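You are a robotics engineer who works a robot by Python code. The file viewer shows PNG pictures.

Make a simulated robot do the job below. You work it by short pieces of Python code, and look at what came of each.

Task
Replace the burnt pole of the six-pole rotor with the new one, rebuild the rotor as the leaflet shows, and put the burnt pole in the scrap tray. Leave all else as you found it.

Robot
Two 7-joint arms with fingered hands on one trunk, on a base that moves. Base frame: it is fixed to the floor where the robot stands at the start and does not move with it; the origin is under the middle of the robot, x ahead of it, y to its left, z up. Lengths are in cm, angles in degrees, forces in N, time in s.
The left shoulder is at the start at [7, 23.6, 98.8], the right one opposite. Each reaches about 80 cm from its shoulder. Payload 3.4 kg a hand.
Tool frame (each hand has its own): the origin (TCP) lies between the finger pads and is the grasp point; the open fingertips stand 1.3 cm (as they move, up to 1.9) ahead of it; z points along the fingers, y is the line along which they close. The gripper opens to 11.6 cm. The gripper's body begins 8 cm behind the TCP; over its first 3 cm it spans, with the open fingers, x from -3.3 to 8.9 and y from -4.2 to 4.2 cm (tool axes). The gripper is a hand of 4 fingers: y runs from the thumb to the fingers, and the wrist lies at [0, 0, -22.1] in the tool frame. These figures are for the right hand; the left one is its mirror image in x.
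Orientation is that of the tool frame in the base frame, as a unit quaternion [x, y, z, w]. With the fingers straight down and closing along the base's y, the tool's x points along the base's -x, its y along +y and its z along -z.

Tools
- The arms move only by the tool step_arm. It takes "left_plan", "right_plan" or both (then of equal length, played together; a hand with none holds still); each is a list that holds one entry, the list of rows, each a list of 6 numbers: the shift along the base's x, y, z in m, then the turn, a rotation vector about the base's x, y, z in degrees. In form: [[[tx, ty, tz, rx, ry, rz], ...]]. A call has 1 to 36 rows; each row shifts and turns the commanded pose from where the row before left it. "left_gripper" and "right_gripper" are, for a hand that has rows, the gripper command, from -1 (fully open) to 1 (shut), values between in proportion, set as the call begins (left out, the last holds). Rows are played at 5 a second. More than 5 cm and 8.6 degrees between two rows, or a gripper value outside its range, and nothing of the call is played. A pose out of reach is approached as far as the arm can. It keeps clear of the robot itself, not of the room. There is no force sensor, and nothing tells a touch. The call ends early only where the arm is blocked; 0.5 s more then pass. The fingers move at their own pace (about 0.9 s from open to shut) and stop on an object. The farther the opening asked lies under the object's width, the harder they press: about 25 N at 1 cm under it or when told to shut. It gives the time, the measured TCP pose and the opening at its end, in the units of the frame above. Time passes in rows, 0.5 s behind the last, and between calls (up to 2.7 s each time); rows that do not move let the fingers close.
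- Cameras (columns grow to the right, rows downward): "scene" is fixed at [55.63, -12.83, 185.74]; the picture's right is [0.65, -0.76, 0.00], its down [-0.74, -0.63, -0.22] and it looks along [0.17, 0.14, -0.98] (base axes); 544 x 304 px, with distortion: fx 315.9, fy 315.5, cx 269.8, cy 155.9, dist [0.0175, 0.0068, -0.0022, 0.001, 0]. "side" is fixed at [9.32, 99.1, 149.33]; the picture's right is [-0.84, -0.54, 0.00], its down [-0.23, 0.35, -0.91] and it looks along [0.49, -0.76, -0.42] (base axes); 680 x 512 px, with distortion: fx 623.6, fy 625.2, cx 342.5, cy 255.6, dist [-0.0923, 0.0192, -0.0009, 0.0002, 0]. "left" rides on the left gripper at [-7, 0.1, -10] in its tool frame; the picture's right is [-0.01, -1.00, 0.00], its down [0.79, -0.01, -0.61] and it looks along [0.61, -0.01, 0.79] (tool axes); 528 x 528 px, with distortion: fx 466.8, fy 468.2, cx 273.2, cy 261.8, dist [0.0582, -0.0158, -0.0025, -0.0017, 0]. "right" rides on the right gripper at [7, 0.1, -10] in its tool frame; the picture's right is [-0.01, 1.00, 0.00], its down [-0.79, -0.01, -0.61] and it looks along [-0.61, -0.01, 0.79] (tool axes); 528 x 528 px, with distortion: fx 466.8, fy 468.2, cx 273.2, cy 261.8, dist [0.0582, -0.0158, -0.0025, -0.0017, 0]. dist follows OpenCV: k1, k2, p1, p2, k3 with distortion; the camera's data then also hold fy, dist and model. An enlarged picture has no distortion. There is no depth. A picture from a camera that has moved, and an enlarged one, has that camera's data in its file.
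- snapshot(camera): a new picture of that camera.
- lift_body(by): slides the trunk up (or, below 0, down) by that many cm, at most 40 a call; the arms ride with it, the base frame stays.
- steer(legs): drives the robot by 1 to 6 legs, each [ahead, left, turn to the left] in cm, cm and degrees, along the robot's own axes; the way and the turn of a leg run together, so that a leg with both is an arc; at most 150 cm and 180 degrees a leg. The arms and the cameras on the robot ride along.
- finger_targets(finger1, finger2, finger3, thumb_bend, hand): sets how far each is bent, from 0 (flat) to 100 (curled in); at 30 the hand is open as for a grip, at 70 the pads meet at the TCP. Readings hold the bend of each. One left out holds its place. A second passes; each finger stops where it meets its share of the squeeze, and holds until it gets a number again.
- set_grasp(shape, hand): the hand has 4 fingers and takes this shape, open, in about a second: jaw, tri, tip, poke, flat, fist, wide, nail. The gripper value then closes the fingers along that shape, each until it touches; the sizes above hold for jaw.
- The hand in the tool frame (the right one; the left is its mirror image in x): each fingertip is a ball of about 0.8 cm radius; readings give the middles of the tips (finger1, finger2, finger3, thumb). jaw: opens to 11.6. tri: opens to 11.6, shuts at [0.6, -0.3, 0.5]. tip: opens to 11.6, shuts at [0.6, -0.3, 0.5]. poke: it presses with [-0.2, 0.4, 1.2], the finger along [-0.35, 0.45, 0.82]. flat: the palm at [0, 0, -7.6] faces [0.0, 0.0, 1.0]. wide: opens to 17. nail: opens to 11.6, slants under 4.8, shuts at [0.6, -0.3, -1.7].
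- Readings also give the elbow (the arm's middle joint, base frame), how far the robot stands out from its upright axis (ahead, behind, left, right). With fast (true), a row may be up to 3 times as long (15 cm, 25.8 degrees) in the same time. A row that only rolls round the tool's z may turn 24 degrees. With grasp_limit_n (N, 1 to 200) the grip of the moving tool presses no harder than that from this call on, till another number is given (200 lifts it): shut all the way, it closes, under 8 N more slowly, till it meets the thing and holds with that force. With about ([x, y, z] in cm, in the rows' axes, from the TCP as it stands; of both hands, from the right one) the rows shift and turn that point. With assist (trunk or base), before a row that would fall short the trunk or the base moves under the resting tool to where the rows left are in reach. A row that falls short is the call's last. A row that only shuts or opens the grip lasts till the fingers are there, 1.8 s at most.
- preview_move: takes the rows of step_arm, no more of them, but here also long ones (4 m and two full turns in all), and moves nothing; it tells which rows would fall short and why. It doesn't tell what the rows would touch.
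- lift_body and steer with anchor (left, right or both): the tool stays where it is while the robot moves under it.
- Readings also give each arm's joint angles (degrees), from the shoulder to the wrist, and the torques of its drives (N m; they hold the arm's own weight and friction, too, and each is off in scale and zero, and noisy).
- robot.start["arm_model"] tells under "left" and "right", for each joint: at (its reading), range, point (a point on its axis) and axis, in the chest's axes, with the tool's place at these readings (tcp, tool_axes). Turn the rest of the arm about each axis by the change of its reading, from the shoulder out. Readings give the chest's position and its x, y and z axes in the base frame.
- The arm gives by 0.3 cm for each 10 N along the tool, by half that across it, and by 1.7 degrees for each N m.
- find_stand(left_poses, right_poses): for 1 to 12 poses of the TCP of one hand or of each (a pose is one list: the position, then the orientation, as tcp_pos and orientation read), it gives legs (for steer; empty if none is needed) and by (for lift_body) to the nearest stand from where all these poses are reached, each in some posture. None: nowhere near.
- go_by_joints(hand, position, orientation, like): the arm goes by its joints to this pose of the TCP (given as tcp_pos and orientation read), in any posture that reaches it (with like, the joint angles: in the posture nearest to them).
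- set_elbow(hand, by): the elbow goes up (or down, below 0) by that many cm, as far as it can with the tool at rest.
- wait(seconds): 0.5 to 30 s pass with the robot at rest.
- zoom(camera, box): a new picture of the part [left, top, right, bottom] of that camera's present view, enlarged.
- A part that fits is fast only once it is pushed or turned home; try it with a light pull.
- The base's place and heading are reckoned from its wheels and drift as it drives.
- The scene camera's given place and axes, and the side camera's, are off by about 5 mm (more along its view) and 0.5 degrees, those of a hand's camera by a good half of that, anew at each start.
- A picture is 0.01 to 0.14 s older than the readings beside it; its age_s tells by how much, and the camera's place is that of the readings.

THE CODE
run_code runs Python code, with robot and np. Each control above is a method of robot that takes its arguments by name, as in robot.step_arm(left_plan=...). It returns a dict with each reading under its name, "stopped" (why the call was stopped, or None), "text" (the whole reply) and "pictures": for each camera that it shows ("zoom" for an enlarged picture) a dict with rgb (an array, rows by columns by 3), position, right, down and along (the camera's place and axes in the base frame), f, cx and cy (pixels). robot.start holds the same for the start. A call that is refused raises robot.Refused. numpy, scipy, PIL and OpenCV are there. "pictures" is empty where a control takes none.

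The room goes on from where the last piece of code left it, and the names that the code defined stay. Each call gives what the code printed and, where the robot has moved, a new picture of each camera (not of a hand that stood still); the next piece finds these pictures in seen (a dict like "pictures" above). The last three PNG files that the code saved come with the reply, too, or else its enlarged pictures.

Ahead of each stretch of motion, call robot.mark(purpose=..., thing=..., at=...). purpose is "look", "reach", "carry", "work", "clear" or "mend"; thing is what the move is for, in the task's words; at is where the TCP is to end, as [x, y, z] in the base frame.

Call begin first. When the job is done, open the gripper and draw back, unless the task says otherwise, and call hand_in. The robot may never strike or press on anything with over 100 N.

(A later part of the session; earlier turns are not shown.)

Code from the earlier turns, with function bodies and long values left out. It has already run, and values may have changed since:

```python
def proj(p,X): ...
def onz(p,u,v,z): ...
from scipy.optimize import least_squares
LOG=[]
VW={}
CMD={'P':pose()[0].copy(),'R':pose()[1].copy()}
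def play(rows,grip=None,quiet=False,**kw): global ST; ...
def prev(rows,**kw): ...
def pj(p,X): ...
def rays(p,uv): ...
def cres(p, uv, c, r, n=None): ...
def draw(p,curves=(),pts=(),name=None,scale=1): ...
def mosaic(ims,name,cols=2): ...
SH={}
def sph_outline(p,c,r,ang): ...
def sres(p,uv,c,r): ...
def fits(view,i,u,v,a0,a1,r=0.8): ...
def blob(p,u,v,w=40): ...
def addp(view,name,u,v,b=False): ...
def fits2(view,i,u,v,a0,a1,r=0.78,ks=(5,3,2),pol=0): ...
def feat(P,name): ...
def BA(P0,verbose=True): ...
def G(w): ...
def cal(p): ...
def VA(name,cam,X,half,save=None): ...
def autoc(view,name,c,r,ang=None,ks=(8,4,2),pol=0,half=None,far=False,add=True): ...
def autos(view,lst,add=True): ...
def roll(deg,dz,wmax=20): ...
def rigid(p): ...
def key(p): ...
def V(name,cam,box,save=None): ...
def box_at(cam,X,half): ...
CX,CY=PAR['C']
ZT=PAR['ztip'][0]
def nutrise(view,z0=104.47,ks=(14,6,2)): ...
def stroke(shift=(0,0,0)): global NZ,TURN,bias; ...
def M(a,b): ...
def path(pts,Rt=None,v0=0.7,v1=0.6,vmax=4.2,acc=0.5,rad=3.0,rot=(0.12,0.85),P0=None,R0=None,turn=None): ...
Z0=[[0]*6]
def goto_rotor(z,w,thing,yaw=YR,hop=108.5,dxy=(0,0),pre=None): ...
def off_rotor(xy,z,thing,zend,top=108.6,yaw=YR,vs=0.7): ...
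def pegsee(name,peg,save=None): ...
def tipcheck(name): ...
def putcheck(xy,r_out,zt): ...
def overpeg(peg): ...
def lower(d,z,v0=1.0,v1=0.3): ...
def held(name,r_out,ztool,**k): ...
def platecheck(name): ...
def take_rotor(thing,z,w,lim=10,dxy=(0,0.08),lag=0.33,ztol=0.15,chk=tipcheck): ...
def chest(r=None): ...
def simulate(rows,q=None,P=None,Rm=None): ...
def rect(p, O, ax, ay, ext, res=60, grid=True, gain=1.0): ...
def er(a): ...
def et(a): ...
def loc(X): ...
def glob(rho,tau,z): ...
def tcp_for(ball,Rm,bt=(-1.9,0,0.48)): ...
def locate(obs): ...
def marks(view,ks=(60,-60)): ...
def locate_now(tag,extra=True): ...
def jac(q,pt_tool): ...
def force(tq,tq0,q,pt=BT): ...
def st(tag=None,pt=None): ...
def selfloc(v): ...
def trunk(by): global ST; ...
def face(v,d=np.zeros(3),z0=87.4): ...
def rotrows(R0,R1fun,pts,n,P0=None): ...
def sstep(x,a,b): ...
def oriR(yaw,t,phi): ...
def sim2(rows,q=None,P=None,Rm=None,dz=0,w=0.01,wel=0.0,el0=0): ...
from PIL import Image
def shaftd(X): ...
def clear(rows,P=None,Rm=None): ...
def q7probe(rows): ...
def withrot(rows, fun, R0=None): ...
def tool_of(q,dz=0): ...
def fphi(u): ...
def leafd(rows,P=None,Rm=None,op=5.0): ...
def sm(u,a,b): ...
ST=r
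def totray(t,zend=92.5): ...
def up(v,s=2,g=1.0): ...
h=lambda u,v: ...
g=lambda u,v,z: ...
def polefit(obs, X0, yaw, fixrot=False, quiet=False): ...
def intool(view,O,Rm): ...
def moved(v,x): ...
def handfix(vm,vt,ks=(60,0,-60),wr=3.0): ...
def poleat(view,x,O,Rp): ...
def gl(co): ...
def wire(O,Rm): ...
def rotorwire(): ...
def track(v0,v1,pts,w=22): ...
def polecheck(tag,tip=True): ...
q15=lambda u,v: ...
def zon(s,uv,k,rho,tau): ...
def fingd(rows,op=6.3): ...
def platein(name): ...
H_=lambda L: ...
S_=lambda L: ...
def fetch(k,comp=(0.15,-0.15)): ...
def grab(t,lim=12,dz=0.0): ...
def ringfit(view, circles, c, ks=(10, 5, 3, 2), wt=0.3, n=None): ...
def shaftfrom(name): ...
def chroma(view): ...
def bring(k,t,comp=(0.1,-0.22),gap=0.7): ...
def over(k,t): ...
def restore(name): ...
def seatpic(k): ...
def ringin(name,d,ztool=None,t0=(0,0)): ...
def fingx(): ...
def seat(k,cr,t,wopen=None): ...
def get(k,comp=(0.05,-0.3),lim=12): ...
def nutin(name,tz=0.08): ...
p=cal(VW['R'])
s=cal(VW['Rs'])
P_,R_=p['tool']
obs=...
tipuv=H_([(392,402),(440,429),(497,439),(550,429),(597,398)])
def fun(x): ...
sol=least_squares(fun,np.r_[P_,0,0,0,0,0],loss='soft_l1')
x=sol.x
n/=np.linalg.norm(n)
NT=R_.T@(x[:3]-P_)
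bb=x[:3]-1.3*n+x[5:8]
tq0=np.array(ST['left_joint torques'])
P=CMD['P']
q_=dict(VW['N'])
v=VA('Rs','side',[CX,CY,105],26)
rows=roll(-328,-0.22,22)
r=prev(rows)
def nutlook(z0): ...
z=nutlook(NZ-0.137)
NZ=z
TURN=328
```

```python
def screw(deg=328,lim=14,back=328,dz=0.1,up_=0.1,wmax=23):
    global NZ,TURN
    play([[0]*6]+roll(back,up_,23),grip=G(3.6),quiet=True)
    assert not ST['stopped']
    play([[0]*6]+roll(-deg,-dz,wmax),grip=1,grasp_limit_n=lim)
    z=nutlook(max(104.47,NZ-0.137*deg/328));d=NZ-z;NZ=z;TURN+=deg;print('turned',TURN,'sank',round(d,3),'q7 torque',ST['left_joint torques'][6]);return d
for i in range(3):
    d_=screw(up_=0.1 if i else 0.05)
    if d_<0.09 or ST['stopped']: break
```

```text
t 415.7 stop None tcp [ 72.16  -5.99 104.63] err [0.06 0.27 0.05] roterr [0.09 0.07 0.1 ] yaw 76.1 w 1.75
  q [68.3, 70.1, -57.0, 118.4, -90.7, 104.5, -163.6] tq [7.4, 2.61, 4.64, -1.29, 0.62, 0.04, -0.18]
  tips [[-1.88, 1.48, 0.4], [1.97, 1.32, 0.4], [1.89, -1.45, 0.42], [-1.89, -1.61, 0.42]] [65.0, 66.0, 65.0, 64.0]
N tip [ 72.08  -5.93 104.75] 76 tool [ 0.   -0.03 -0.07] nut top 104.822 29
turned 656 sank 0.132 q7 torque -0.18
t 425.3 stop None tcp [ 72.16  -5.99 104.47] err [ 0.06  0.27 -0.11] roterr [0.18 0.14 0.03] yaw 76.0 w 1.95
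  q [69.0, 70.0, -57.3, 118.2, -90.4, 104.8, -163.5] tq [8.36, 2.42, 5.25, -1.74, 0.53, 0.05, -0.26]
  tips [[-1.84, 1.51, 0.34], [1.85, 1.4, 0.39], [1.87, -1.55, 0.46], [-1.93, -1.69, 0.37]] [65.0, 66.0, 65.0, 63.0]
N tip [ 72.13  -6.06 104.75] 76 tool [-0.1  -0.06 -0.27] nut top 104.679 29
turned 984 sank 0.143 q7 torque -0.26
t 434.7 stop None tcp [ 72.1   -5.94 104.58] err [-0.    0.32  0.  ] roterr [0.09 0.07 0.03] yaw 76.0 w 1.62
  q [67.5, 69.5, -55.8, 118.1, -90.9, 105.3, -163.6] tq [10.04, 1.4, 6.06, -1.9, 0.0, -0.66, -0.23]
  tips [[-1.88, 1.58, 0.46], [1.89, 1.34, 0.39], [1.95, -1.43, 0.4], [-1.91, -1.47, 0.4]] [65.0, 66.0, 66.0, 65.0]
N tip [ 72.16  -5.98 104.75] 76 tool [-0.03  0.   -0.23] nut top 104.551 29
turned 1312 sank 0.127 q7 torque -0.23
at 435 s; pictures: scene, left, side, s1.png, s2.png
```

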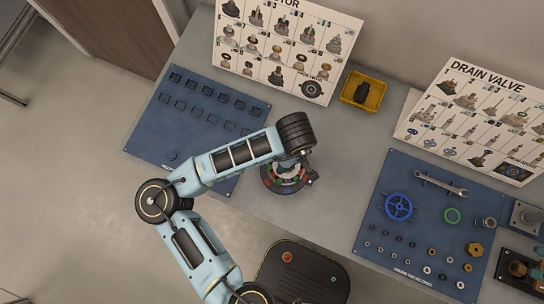

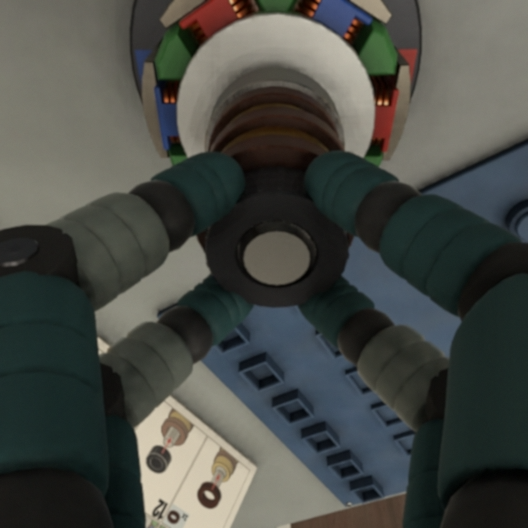

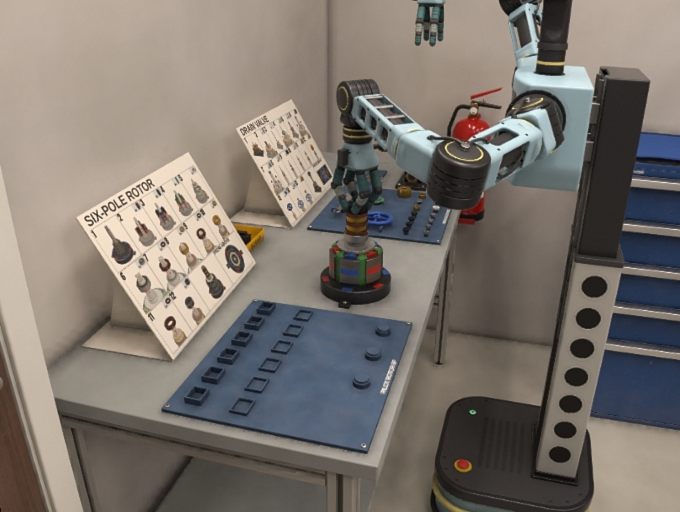

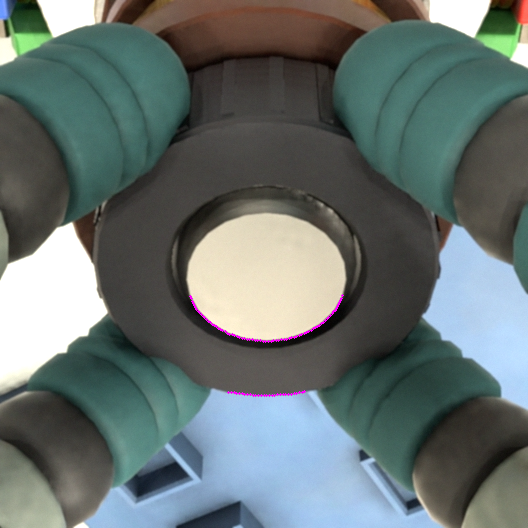

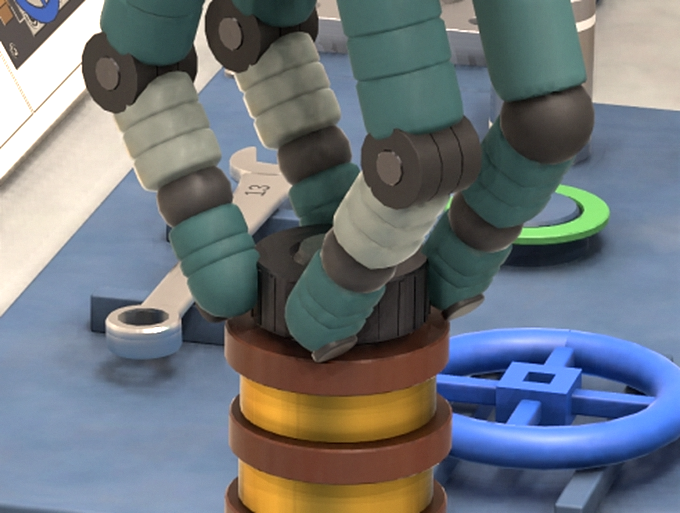

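```python
print([ (k,v['tool'][0].round(1).tolist()) for k,v in VW.items() if v['cam']=='left'][:14])
print([round(r['left_joint torques'][6],2) for c,r in LOG[:14]])
d_=screw(deg=170,lim=25,back=328,dz=0.05,up_=0.17,wmax=20)
```

```text
[('L0', [87.7, -11.6, 129.6]), ('L0b', [87.7, -11.6, 129.6]), ('L1', [71.8, -6.4, 112.2]), ('L1tip', [71.8, -6.4, 112.2]), ('L1fa', [71.8, -6.4, 112.2]), ('L1fb', [71.8, -6.4, 112.2]), ('L1fc', [71.8, -6.4, 112.2]), ('L1fd', [71.8, -6.4, 112.2]), ('L1peg', [71.8, -6.4, 112.2]), ('L1far', [71.8, -6.4, 112.2]), ('L1pole', [71.8, -6.4, 112.2]), ('L1mat', [71.8, -6.4, 112.2]), ('L2', [72.1, -6.1, 104.7]), ('L2p', [72.1, -6.1, 104.7])]
[-0.1, -0.15, -0.13, -0.09, -0.05, -0.1, -0.13, -0.03, -0.17, -0.09, -0.17, -0.06, -0.2, -0.08]
t 443.1 stop None tcp [ 71.88  -6.11 104.58] err [-0.22  0.15 -0.12] roterr [-0.36 -0.05  0.87] yaw 234.9 w 1.6
  q [69.3, 70.5, -58.3, 118.6, -90.1, 103.6, -4.7] tq [9.95, 1.75, 7.08, -1.9, -0.17, -0.94, -0.74]
  tips [[-1.89, 1.57, 0.41], [1.9, 1.08, 0.22], [1.87, -1.38, 0.27], [-2.2, -1.2, 0.35]] [65.0, 69.0, 67.0, 65.0]
N tip [ 72.07  -6.03 104.75] 76 tool [-0.13 -0.07 -0.2 ] nut top 104.488 26
turned 1482 sank 0.063 q7 torque -0.74
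at 443 s; pictures: scene, left, side, s1.png, s2.png
```

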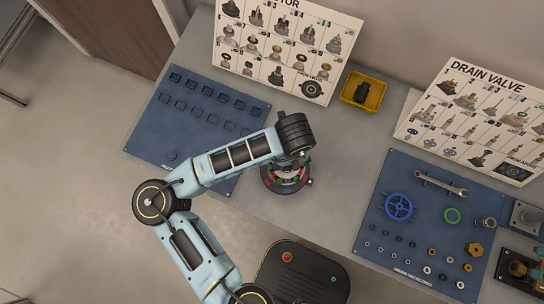

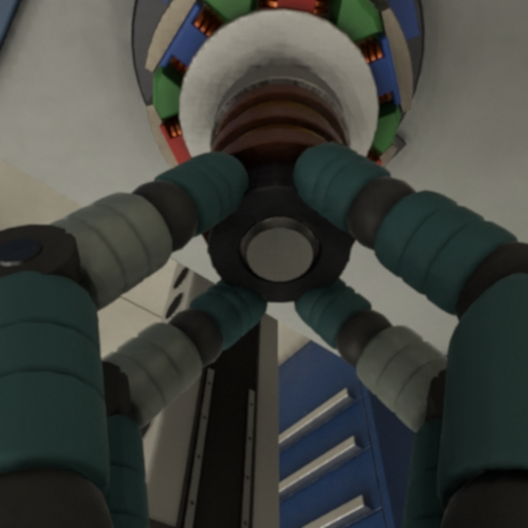

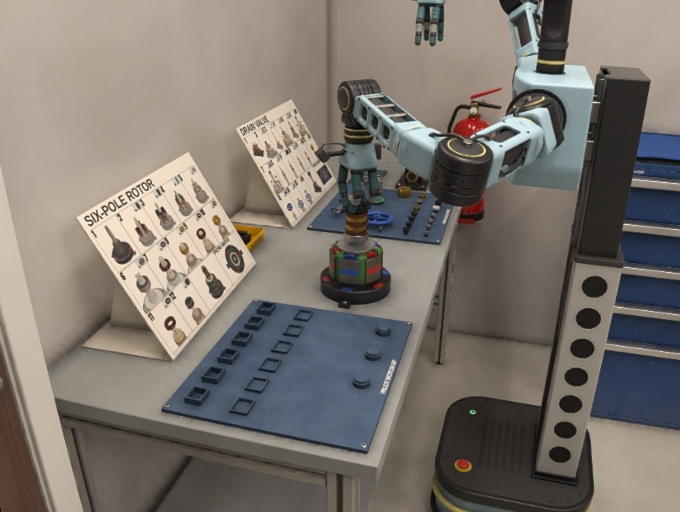

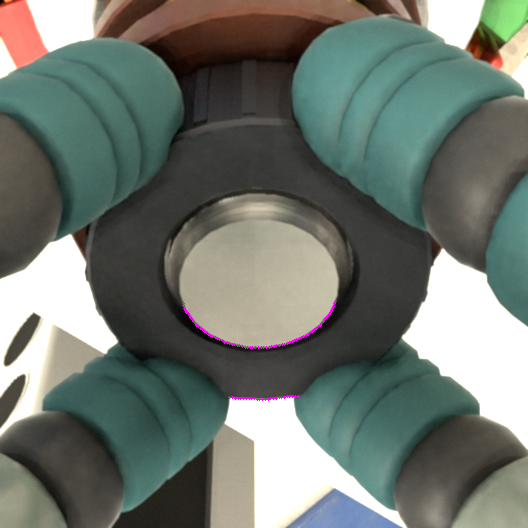

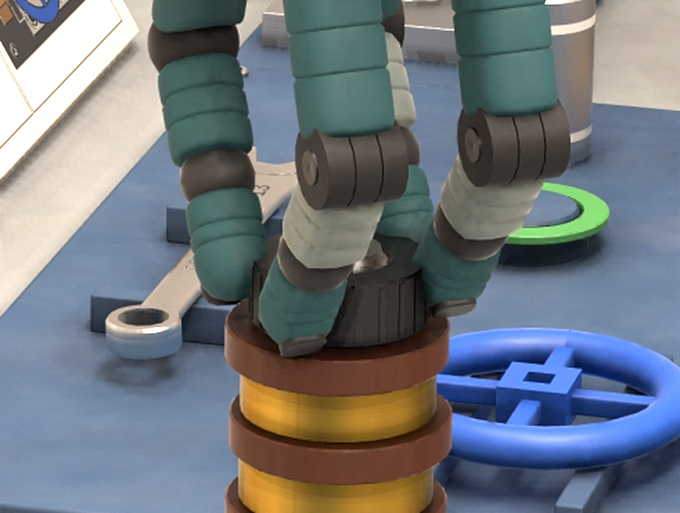

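```python
BN_=[346,200,368,222]
a=V('k0','side',BN_);print(np.round(pj(cal(a),[CX,CY,103.8])))
play(roll(-24,0,8))
b=V('k1','side',BN_)
z=nutlook(104.48);print('sank',round(NZ-z,3),'q7 torque',ST['left_joint torques'][6]);NZ=z
def crop(v): return np.clip((v['rgb'][150:460]/255.)**0.6*300,0,255).astype(np.uint8)
Image.fromarray(np.vstack([crop(a),crop(b)])).save('s3.png')
```

```text
[[335. 200.]]
t 444.4 stop None tcp [ 71.59  -5.99 104.52] err [-0.51  0.27 -0.18] roterr [0.27 0.31 1.8 ] yaw 211.8 w 1.03
  q [68.7, 70.5, -58.1, 118.6, -90.5, 104.0, -27.9] tq [14.59, 0.48, 9.71, -2.8, -1.81, -2.29, -1.11]
  tips [[-1.85, 1.62, 0.46], [1.88, 0.17, -0.01], [1.87, -0.85, 0.08], [-2.58, -0.54, 0.01]] [64.0, 74.0, 71.0, 69.0]
N tip [ 71.97  -6.02 104.75] 76 tool [-0.3  -0.21 -0.25] nut top 104.282 18
sank 0.206 q7 torque -1.11
at 444 s; pictures: scene, left, side, s1.png, s2.png, s3.png
```

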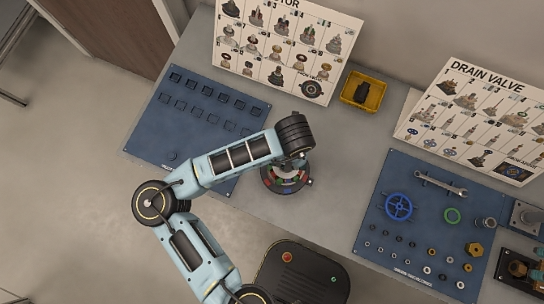

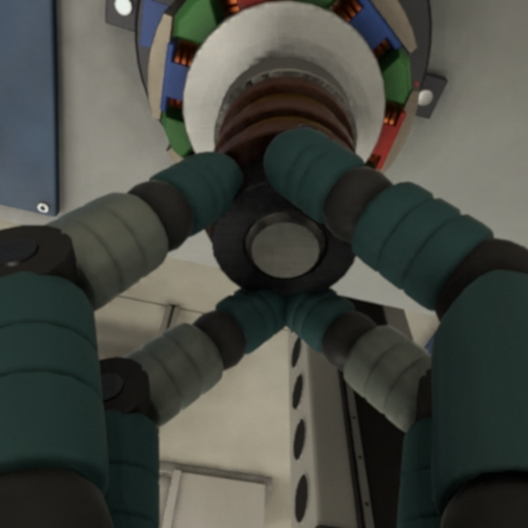

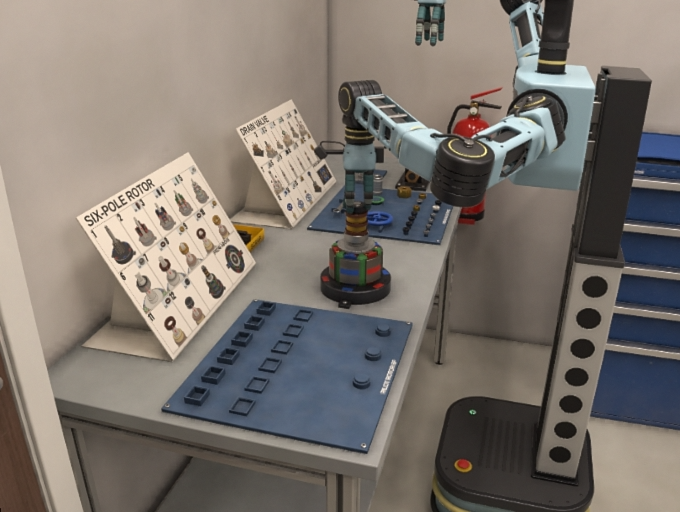

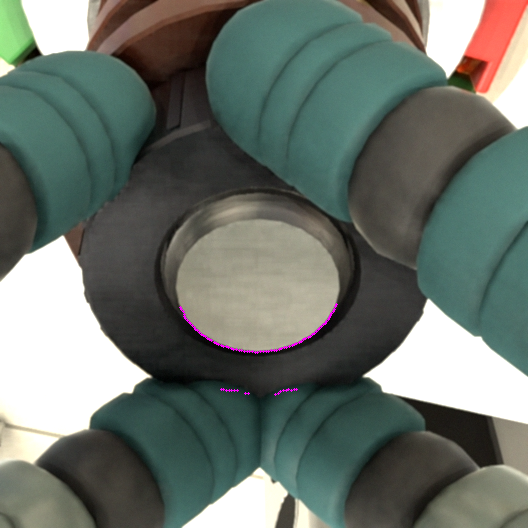

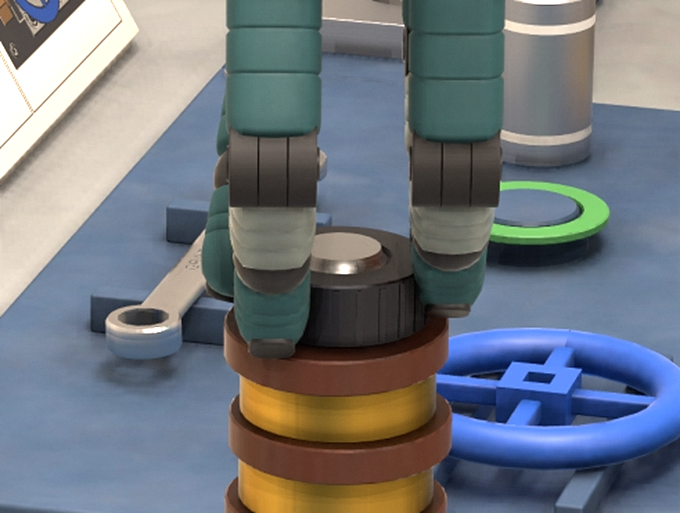

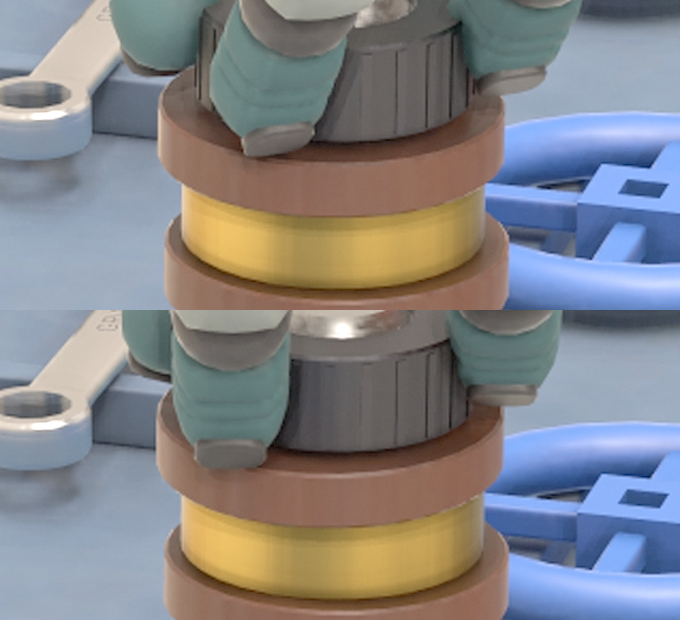

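```python
robot.mark(purpose='clear',thing='nut',at=[60.0,10.0,116.0])
play(Z0,grip=G(6.5))
z=nutlook(104.48);print('nut top',z)
for k in ('L2',):
    try: print('at the start',nutrise(k,104.47))
    except Exception as e: print(e)
c=V('k2','side',BN_);Image.fromarray(np.vstack([crop(b),crop(c)])).save('s3.png')
```

```text
t 445.9 stop None tcp [ 72.17  -5.97 104.64] err [ 0.07  0.29 -0.06] roterr [-0.22 -0.06  0.13] yaw 210.1 w 6.52
  q [69.1, 70.4, -57.7, 118.4, -90.2, 104.0, -29.5] tq [8.22, 2.57, 5.18, -1.74, 0.17, -0.2, -0.09]
  tips [[-1.98, 4.11, 0.52], [1.87, 4.01, 0.5], [1.96, -4.05, 0.47], [-1.87, -4.2, 0.46]] [47.0, 47.0, 47.0, 48.0]
N tip [ 72.13  -6.05 104.75] 76 tool [ 0.05  0.02 -0.04] nut top 104.486 29
nut top 104.48630785834071
L2 tip [ 72.11  -6.02 104.75] 76 tool [ 0.08 -0.06 -0.04] nut top 104.483 29
at the start 104.48301583066879
at 446 s; pictures: scene, left, side, s1.png, s2.png, s3.png
```

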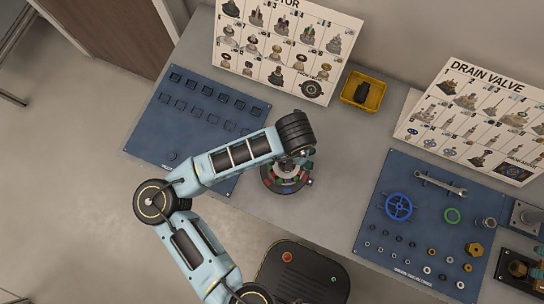

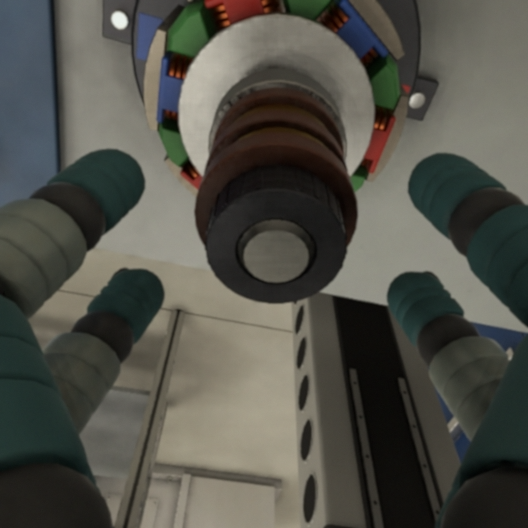

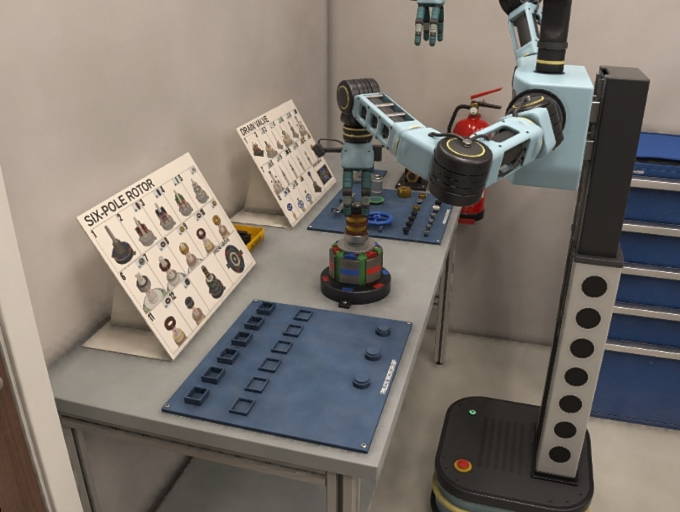

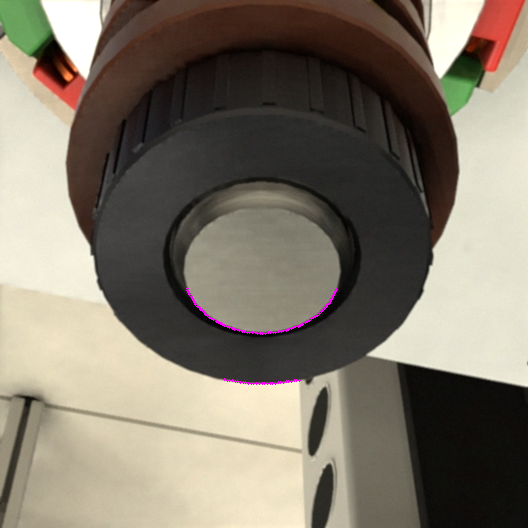

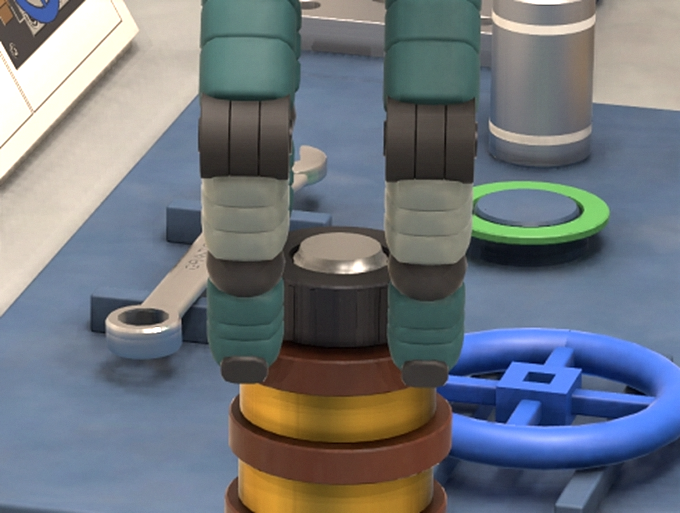

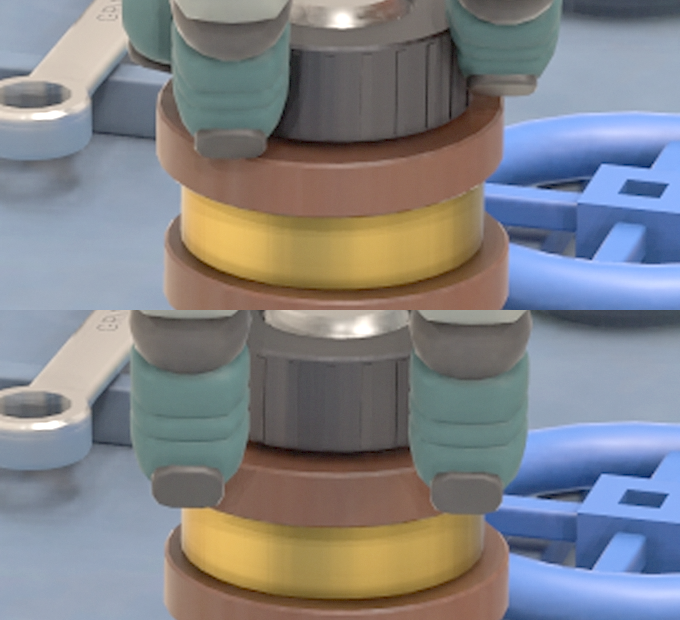

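```python
P=CMD['P'];rows=path([[P[0],P[1],111],[56,8,114]],v0=1.0,v1=0.8,vmax=4.0,acc=0.5,rad=3)
r=prev(rows);assert 'every row' in r['text']
robot.mark(purpose='clear',thing='nut',at=[56.0,8.0,114.0])
play(rows,grip=-1)
def boxof(v):
    s0=robot.start['pictures'][v['cam']];H,W=v['rgb'].shape[:2]
    c=onz(v,W/2,H/2,97);u,w=proj(dict(s0,cam=v['cam']),np.array(c,float))[0];hw=W/2*s0['f']/v['f'];hh=H/2*s0['f']/v['f'];return [u-hw,w-hh,u+hw,w+hh]
a=VW['si_rot'];b=V('fin_rot','side',boxof(a));Image.fromarray(np.hstack([a['rgb'][:,76:604],b['rgb'][:,76:604]])).save('s1.png')
a=VW['sc_top'];b=V('fin_top','scene',boxof(a));t_=V('fin_tray','scene',[335,62,395,118]);l_=V('fin_leaf','scene',[210,0,350,112])
Image.fromarray(np.vstack([np.hstack([a['rgb'][:,8:536],b['rgb'][:,8:536]]),np.hstack([t_['rgb'][:,8:536],l_['rgb'][:,8:536]])])).save('s2.png')
v=V('fin_leafs','side',[100,180,270,365]);up(v,1,1.2).resize((1020,770),Image.BICUBIC).save('s3.png')
```

```text
every row is in reach
left fingertips at the last pose, as now bent (base frame): [[55.6, 12.7, 113.5], [52.3, 10.8, 113.5], [56.4, 3.7, 113.5], [59.7, 5.6, 113.5]]
t 448.4 stop None tcp [ 56.03   8.16 113.92] err [ 0.03  0.16 -0.08] roterr [-0.3  -0.2   0.13] yaw 210.1 w 11.56
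  q [73.0, 110.3, -51.6, 116.7, -74.0, 106.9, -64.7] tq [1.62, 3.38, 4.29, -3.27, 0.0, -0.31, -0.16]
  tips [[-1.9, 6.58, 0.39], [1.93, 6.54, 0.44], [1.87, -6.63, 0.5], [-1.89, -6.63, 0.49]] [30.0, 30.0, 30.0, 30.0]
at 448 s; pictures: scene, left, side, s1.png, s2.png, s3.png
```

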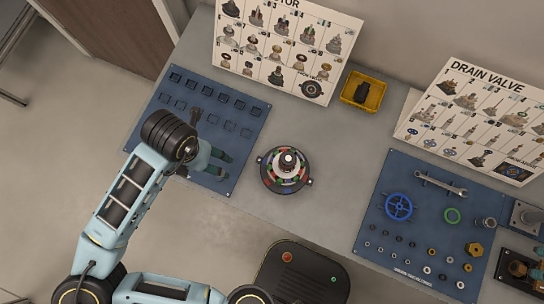

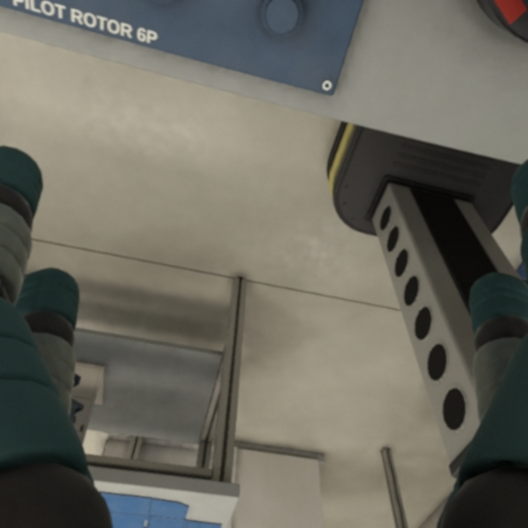

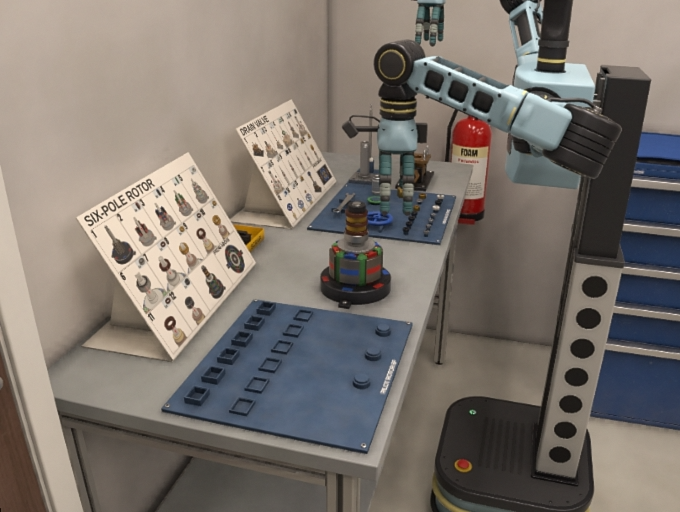

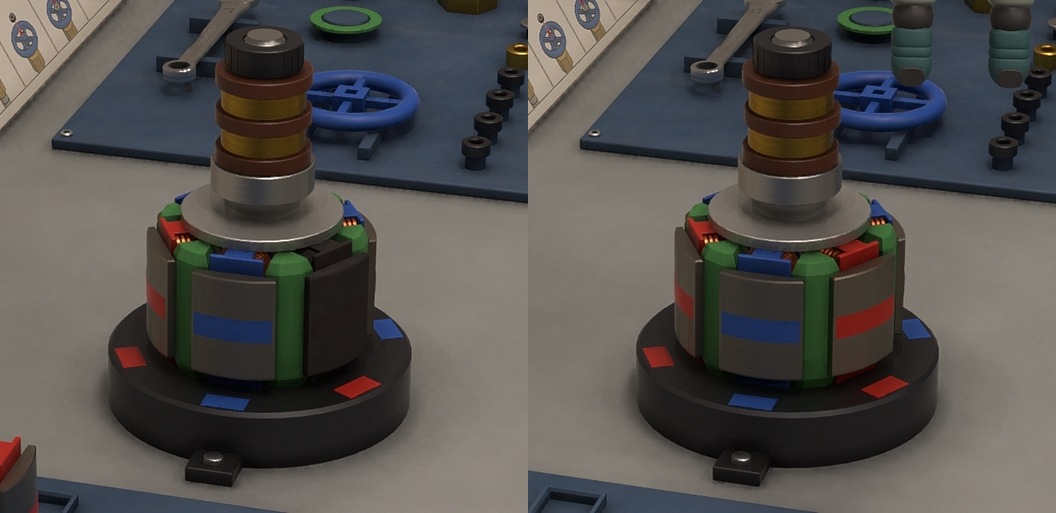

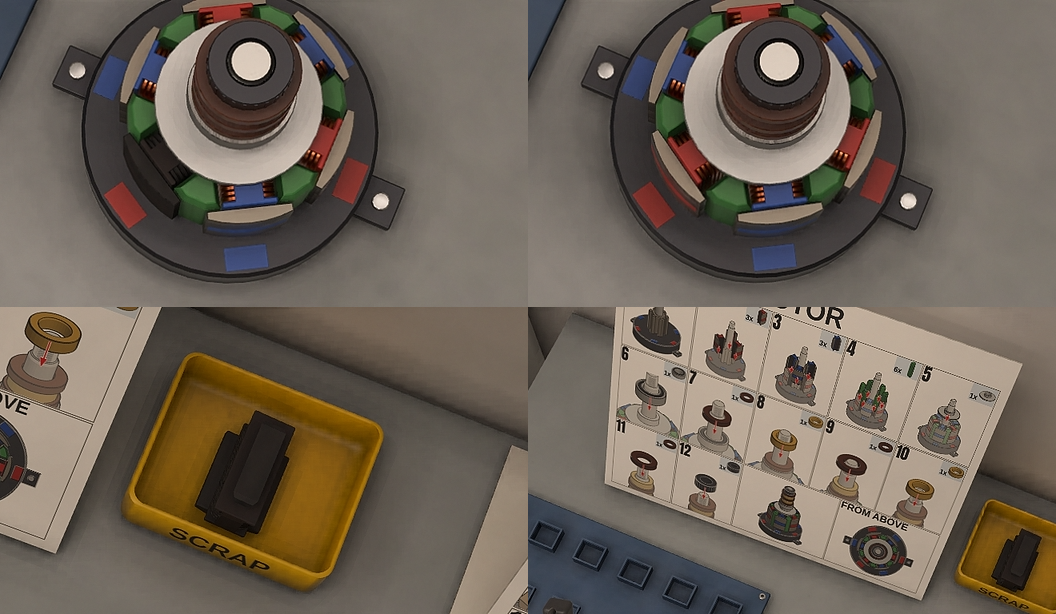

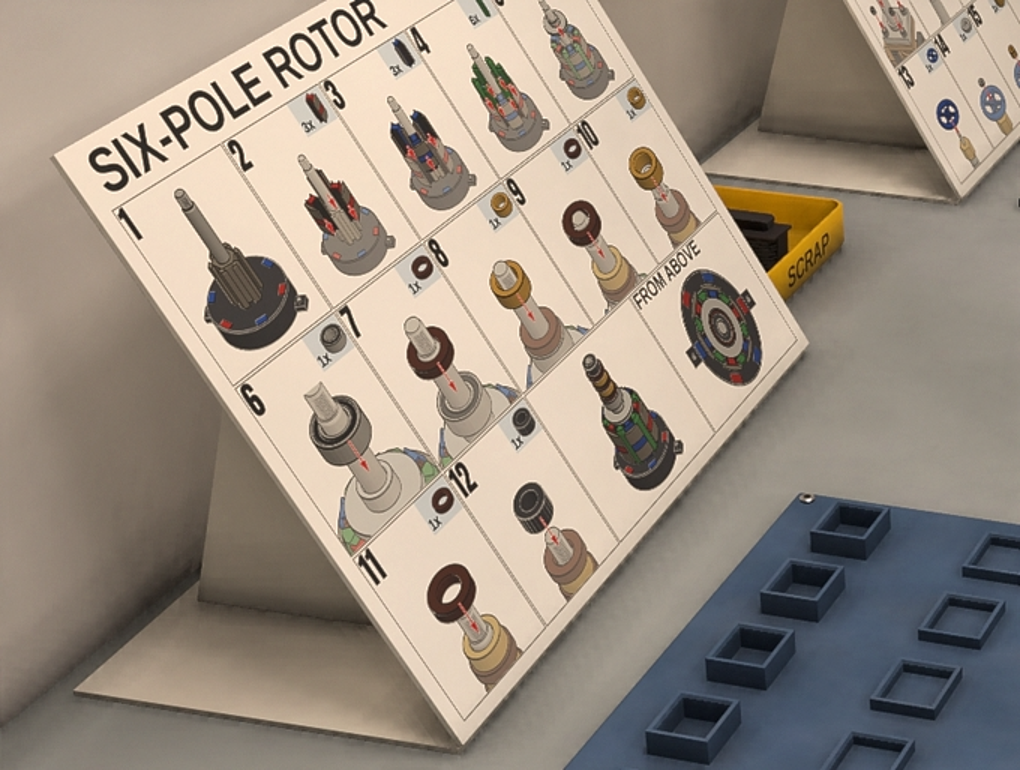

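Request:
hand_in()

```text
Handed in.
```

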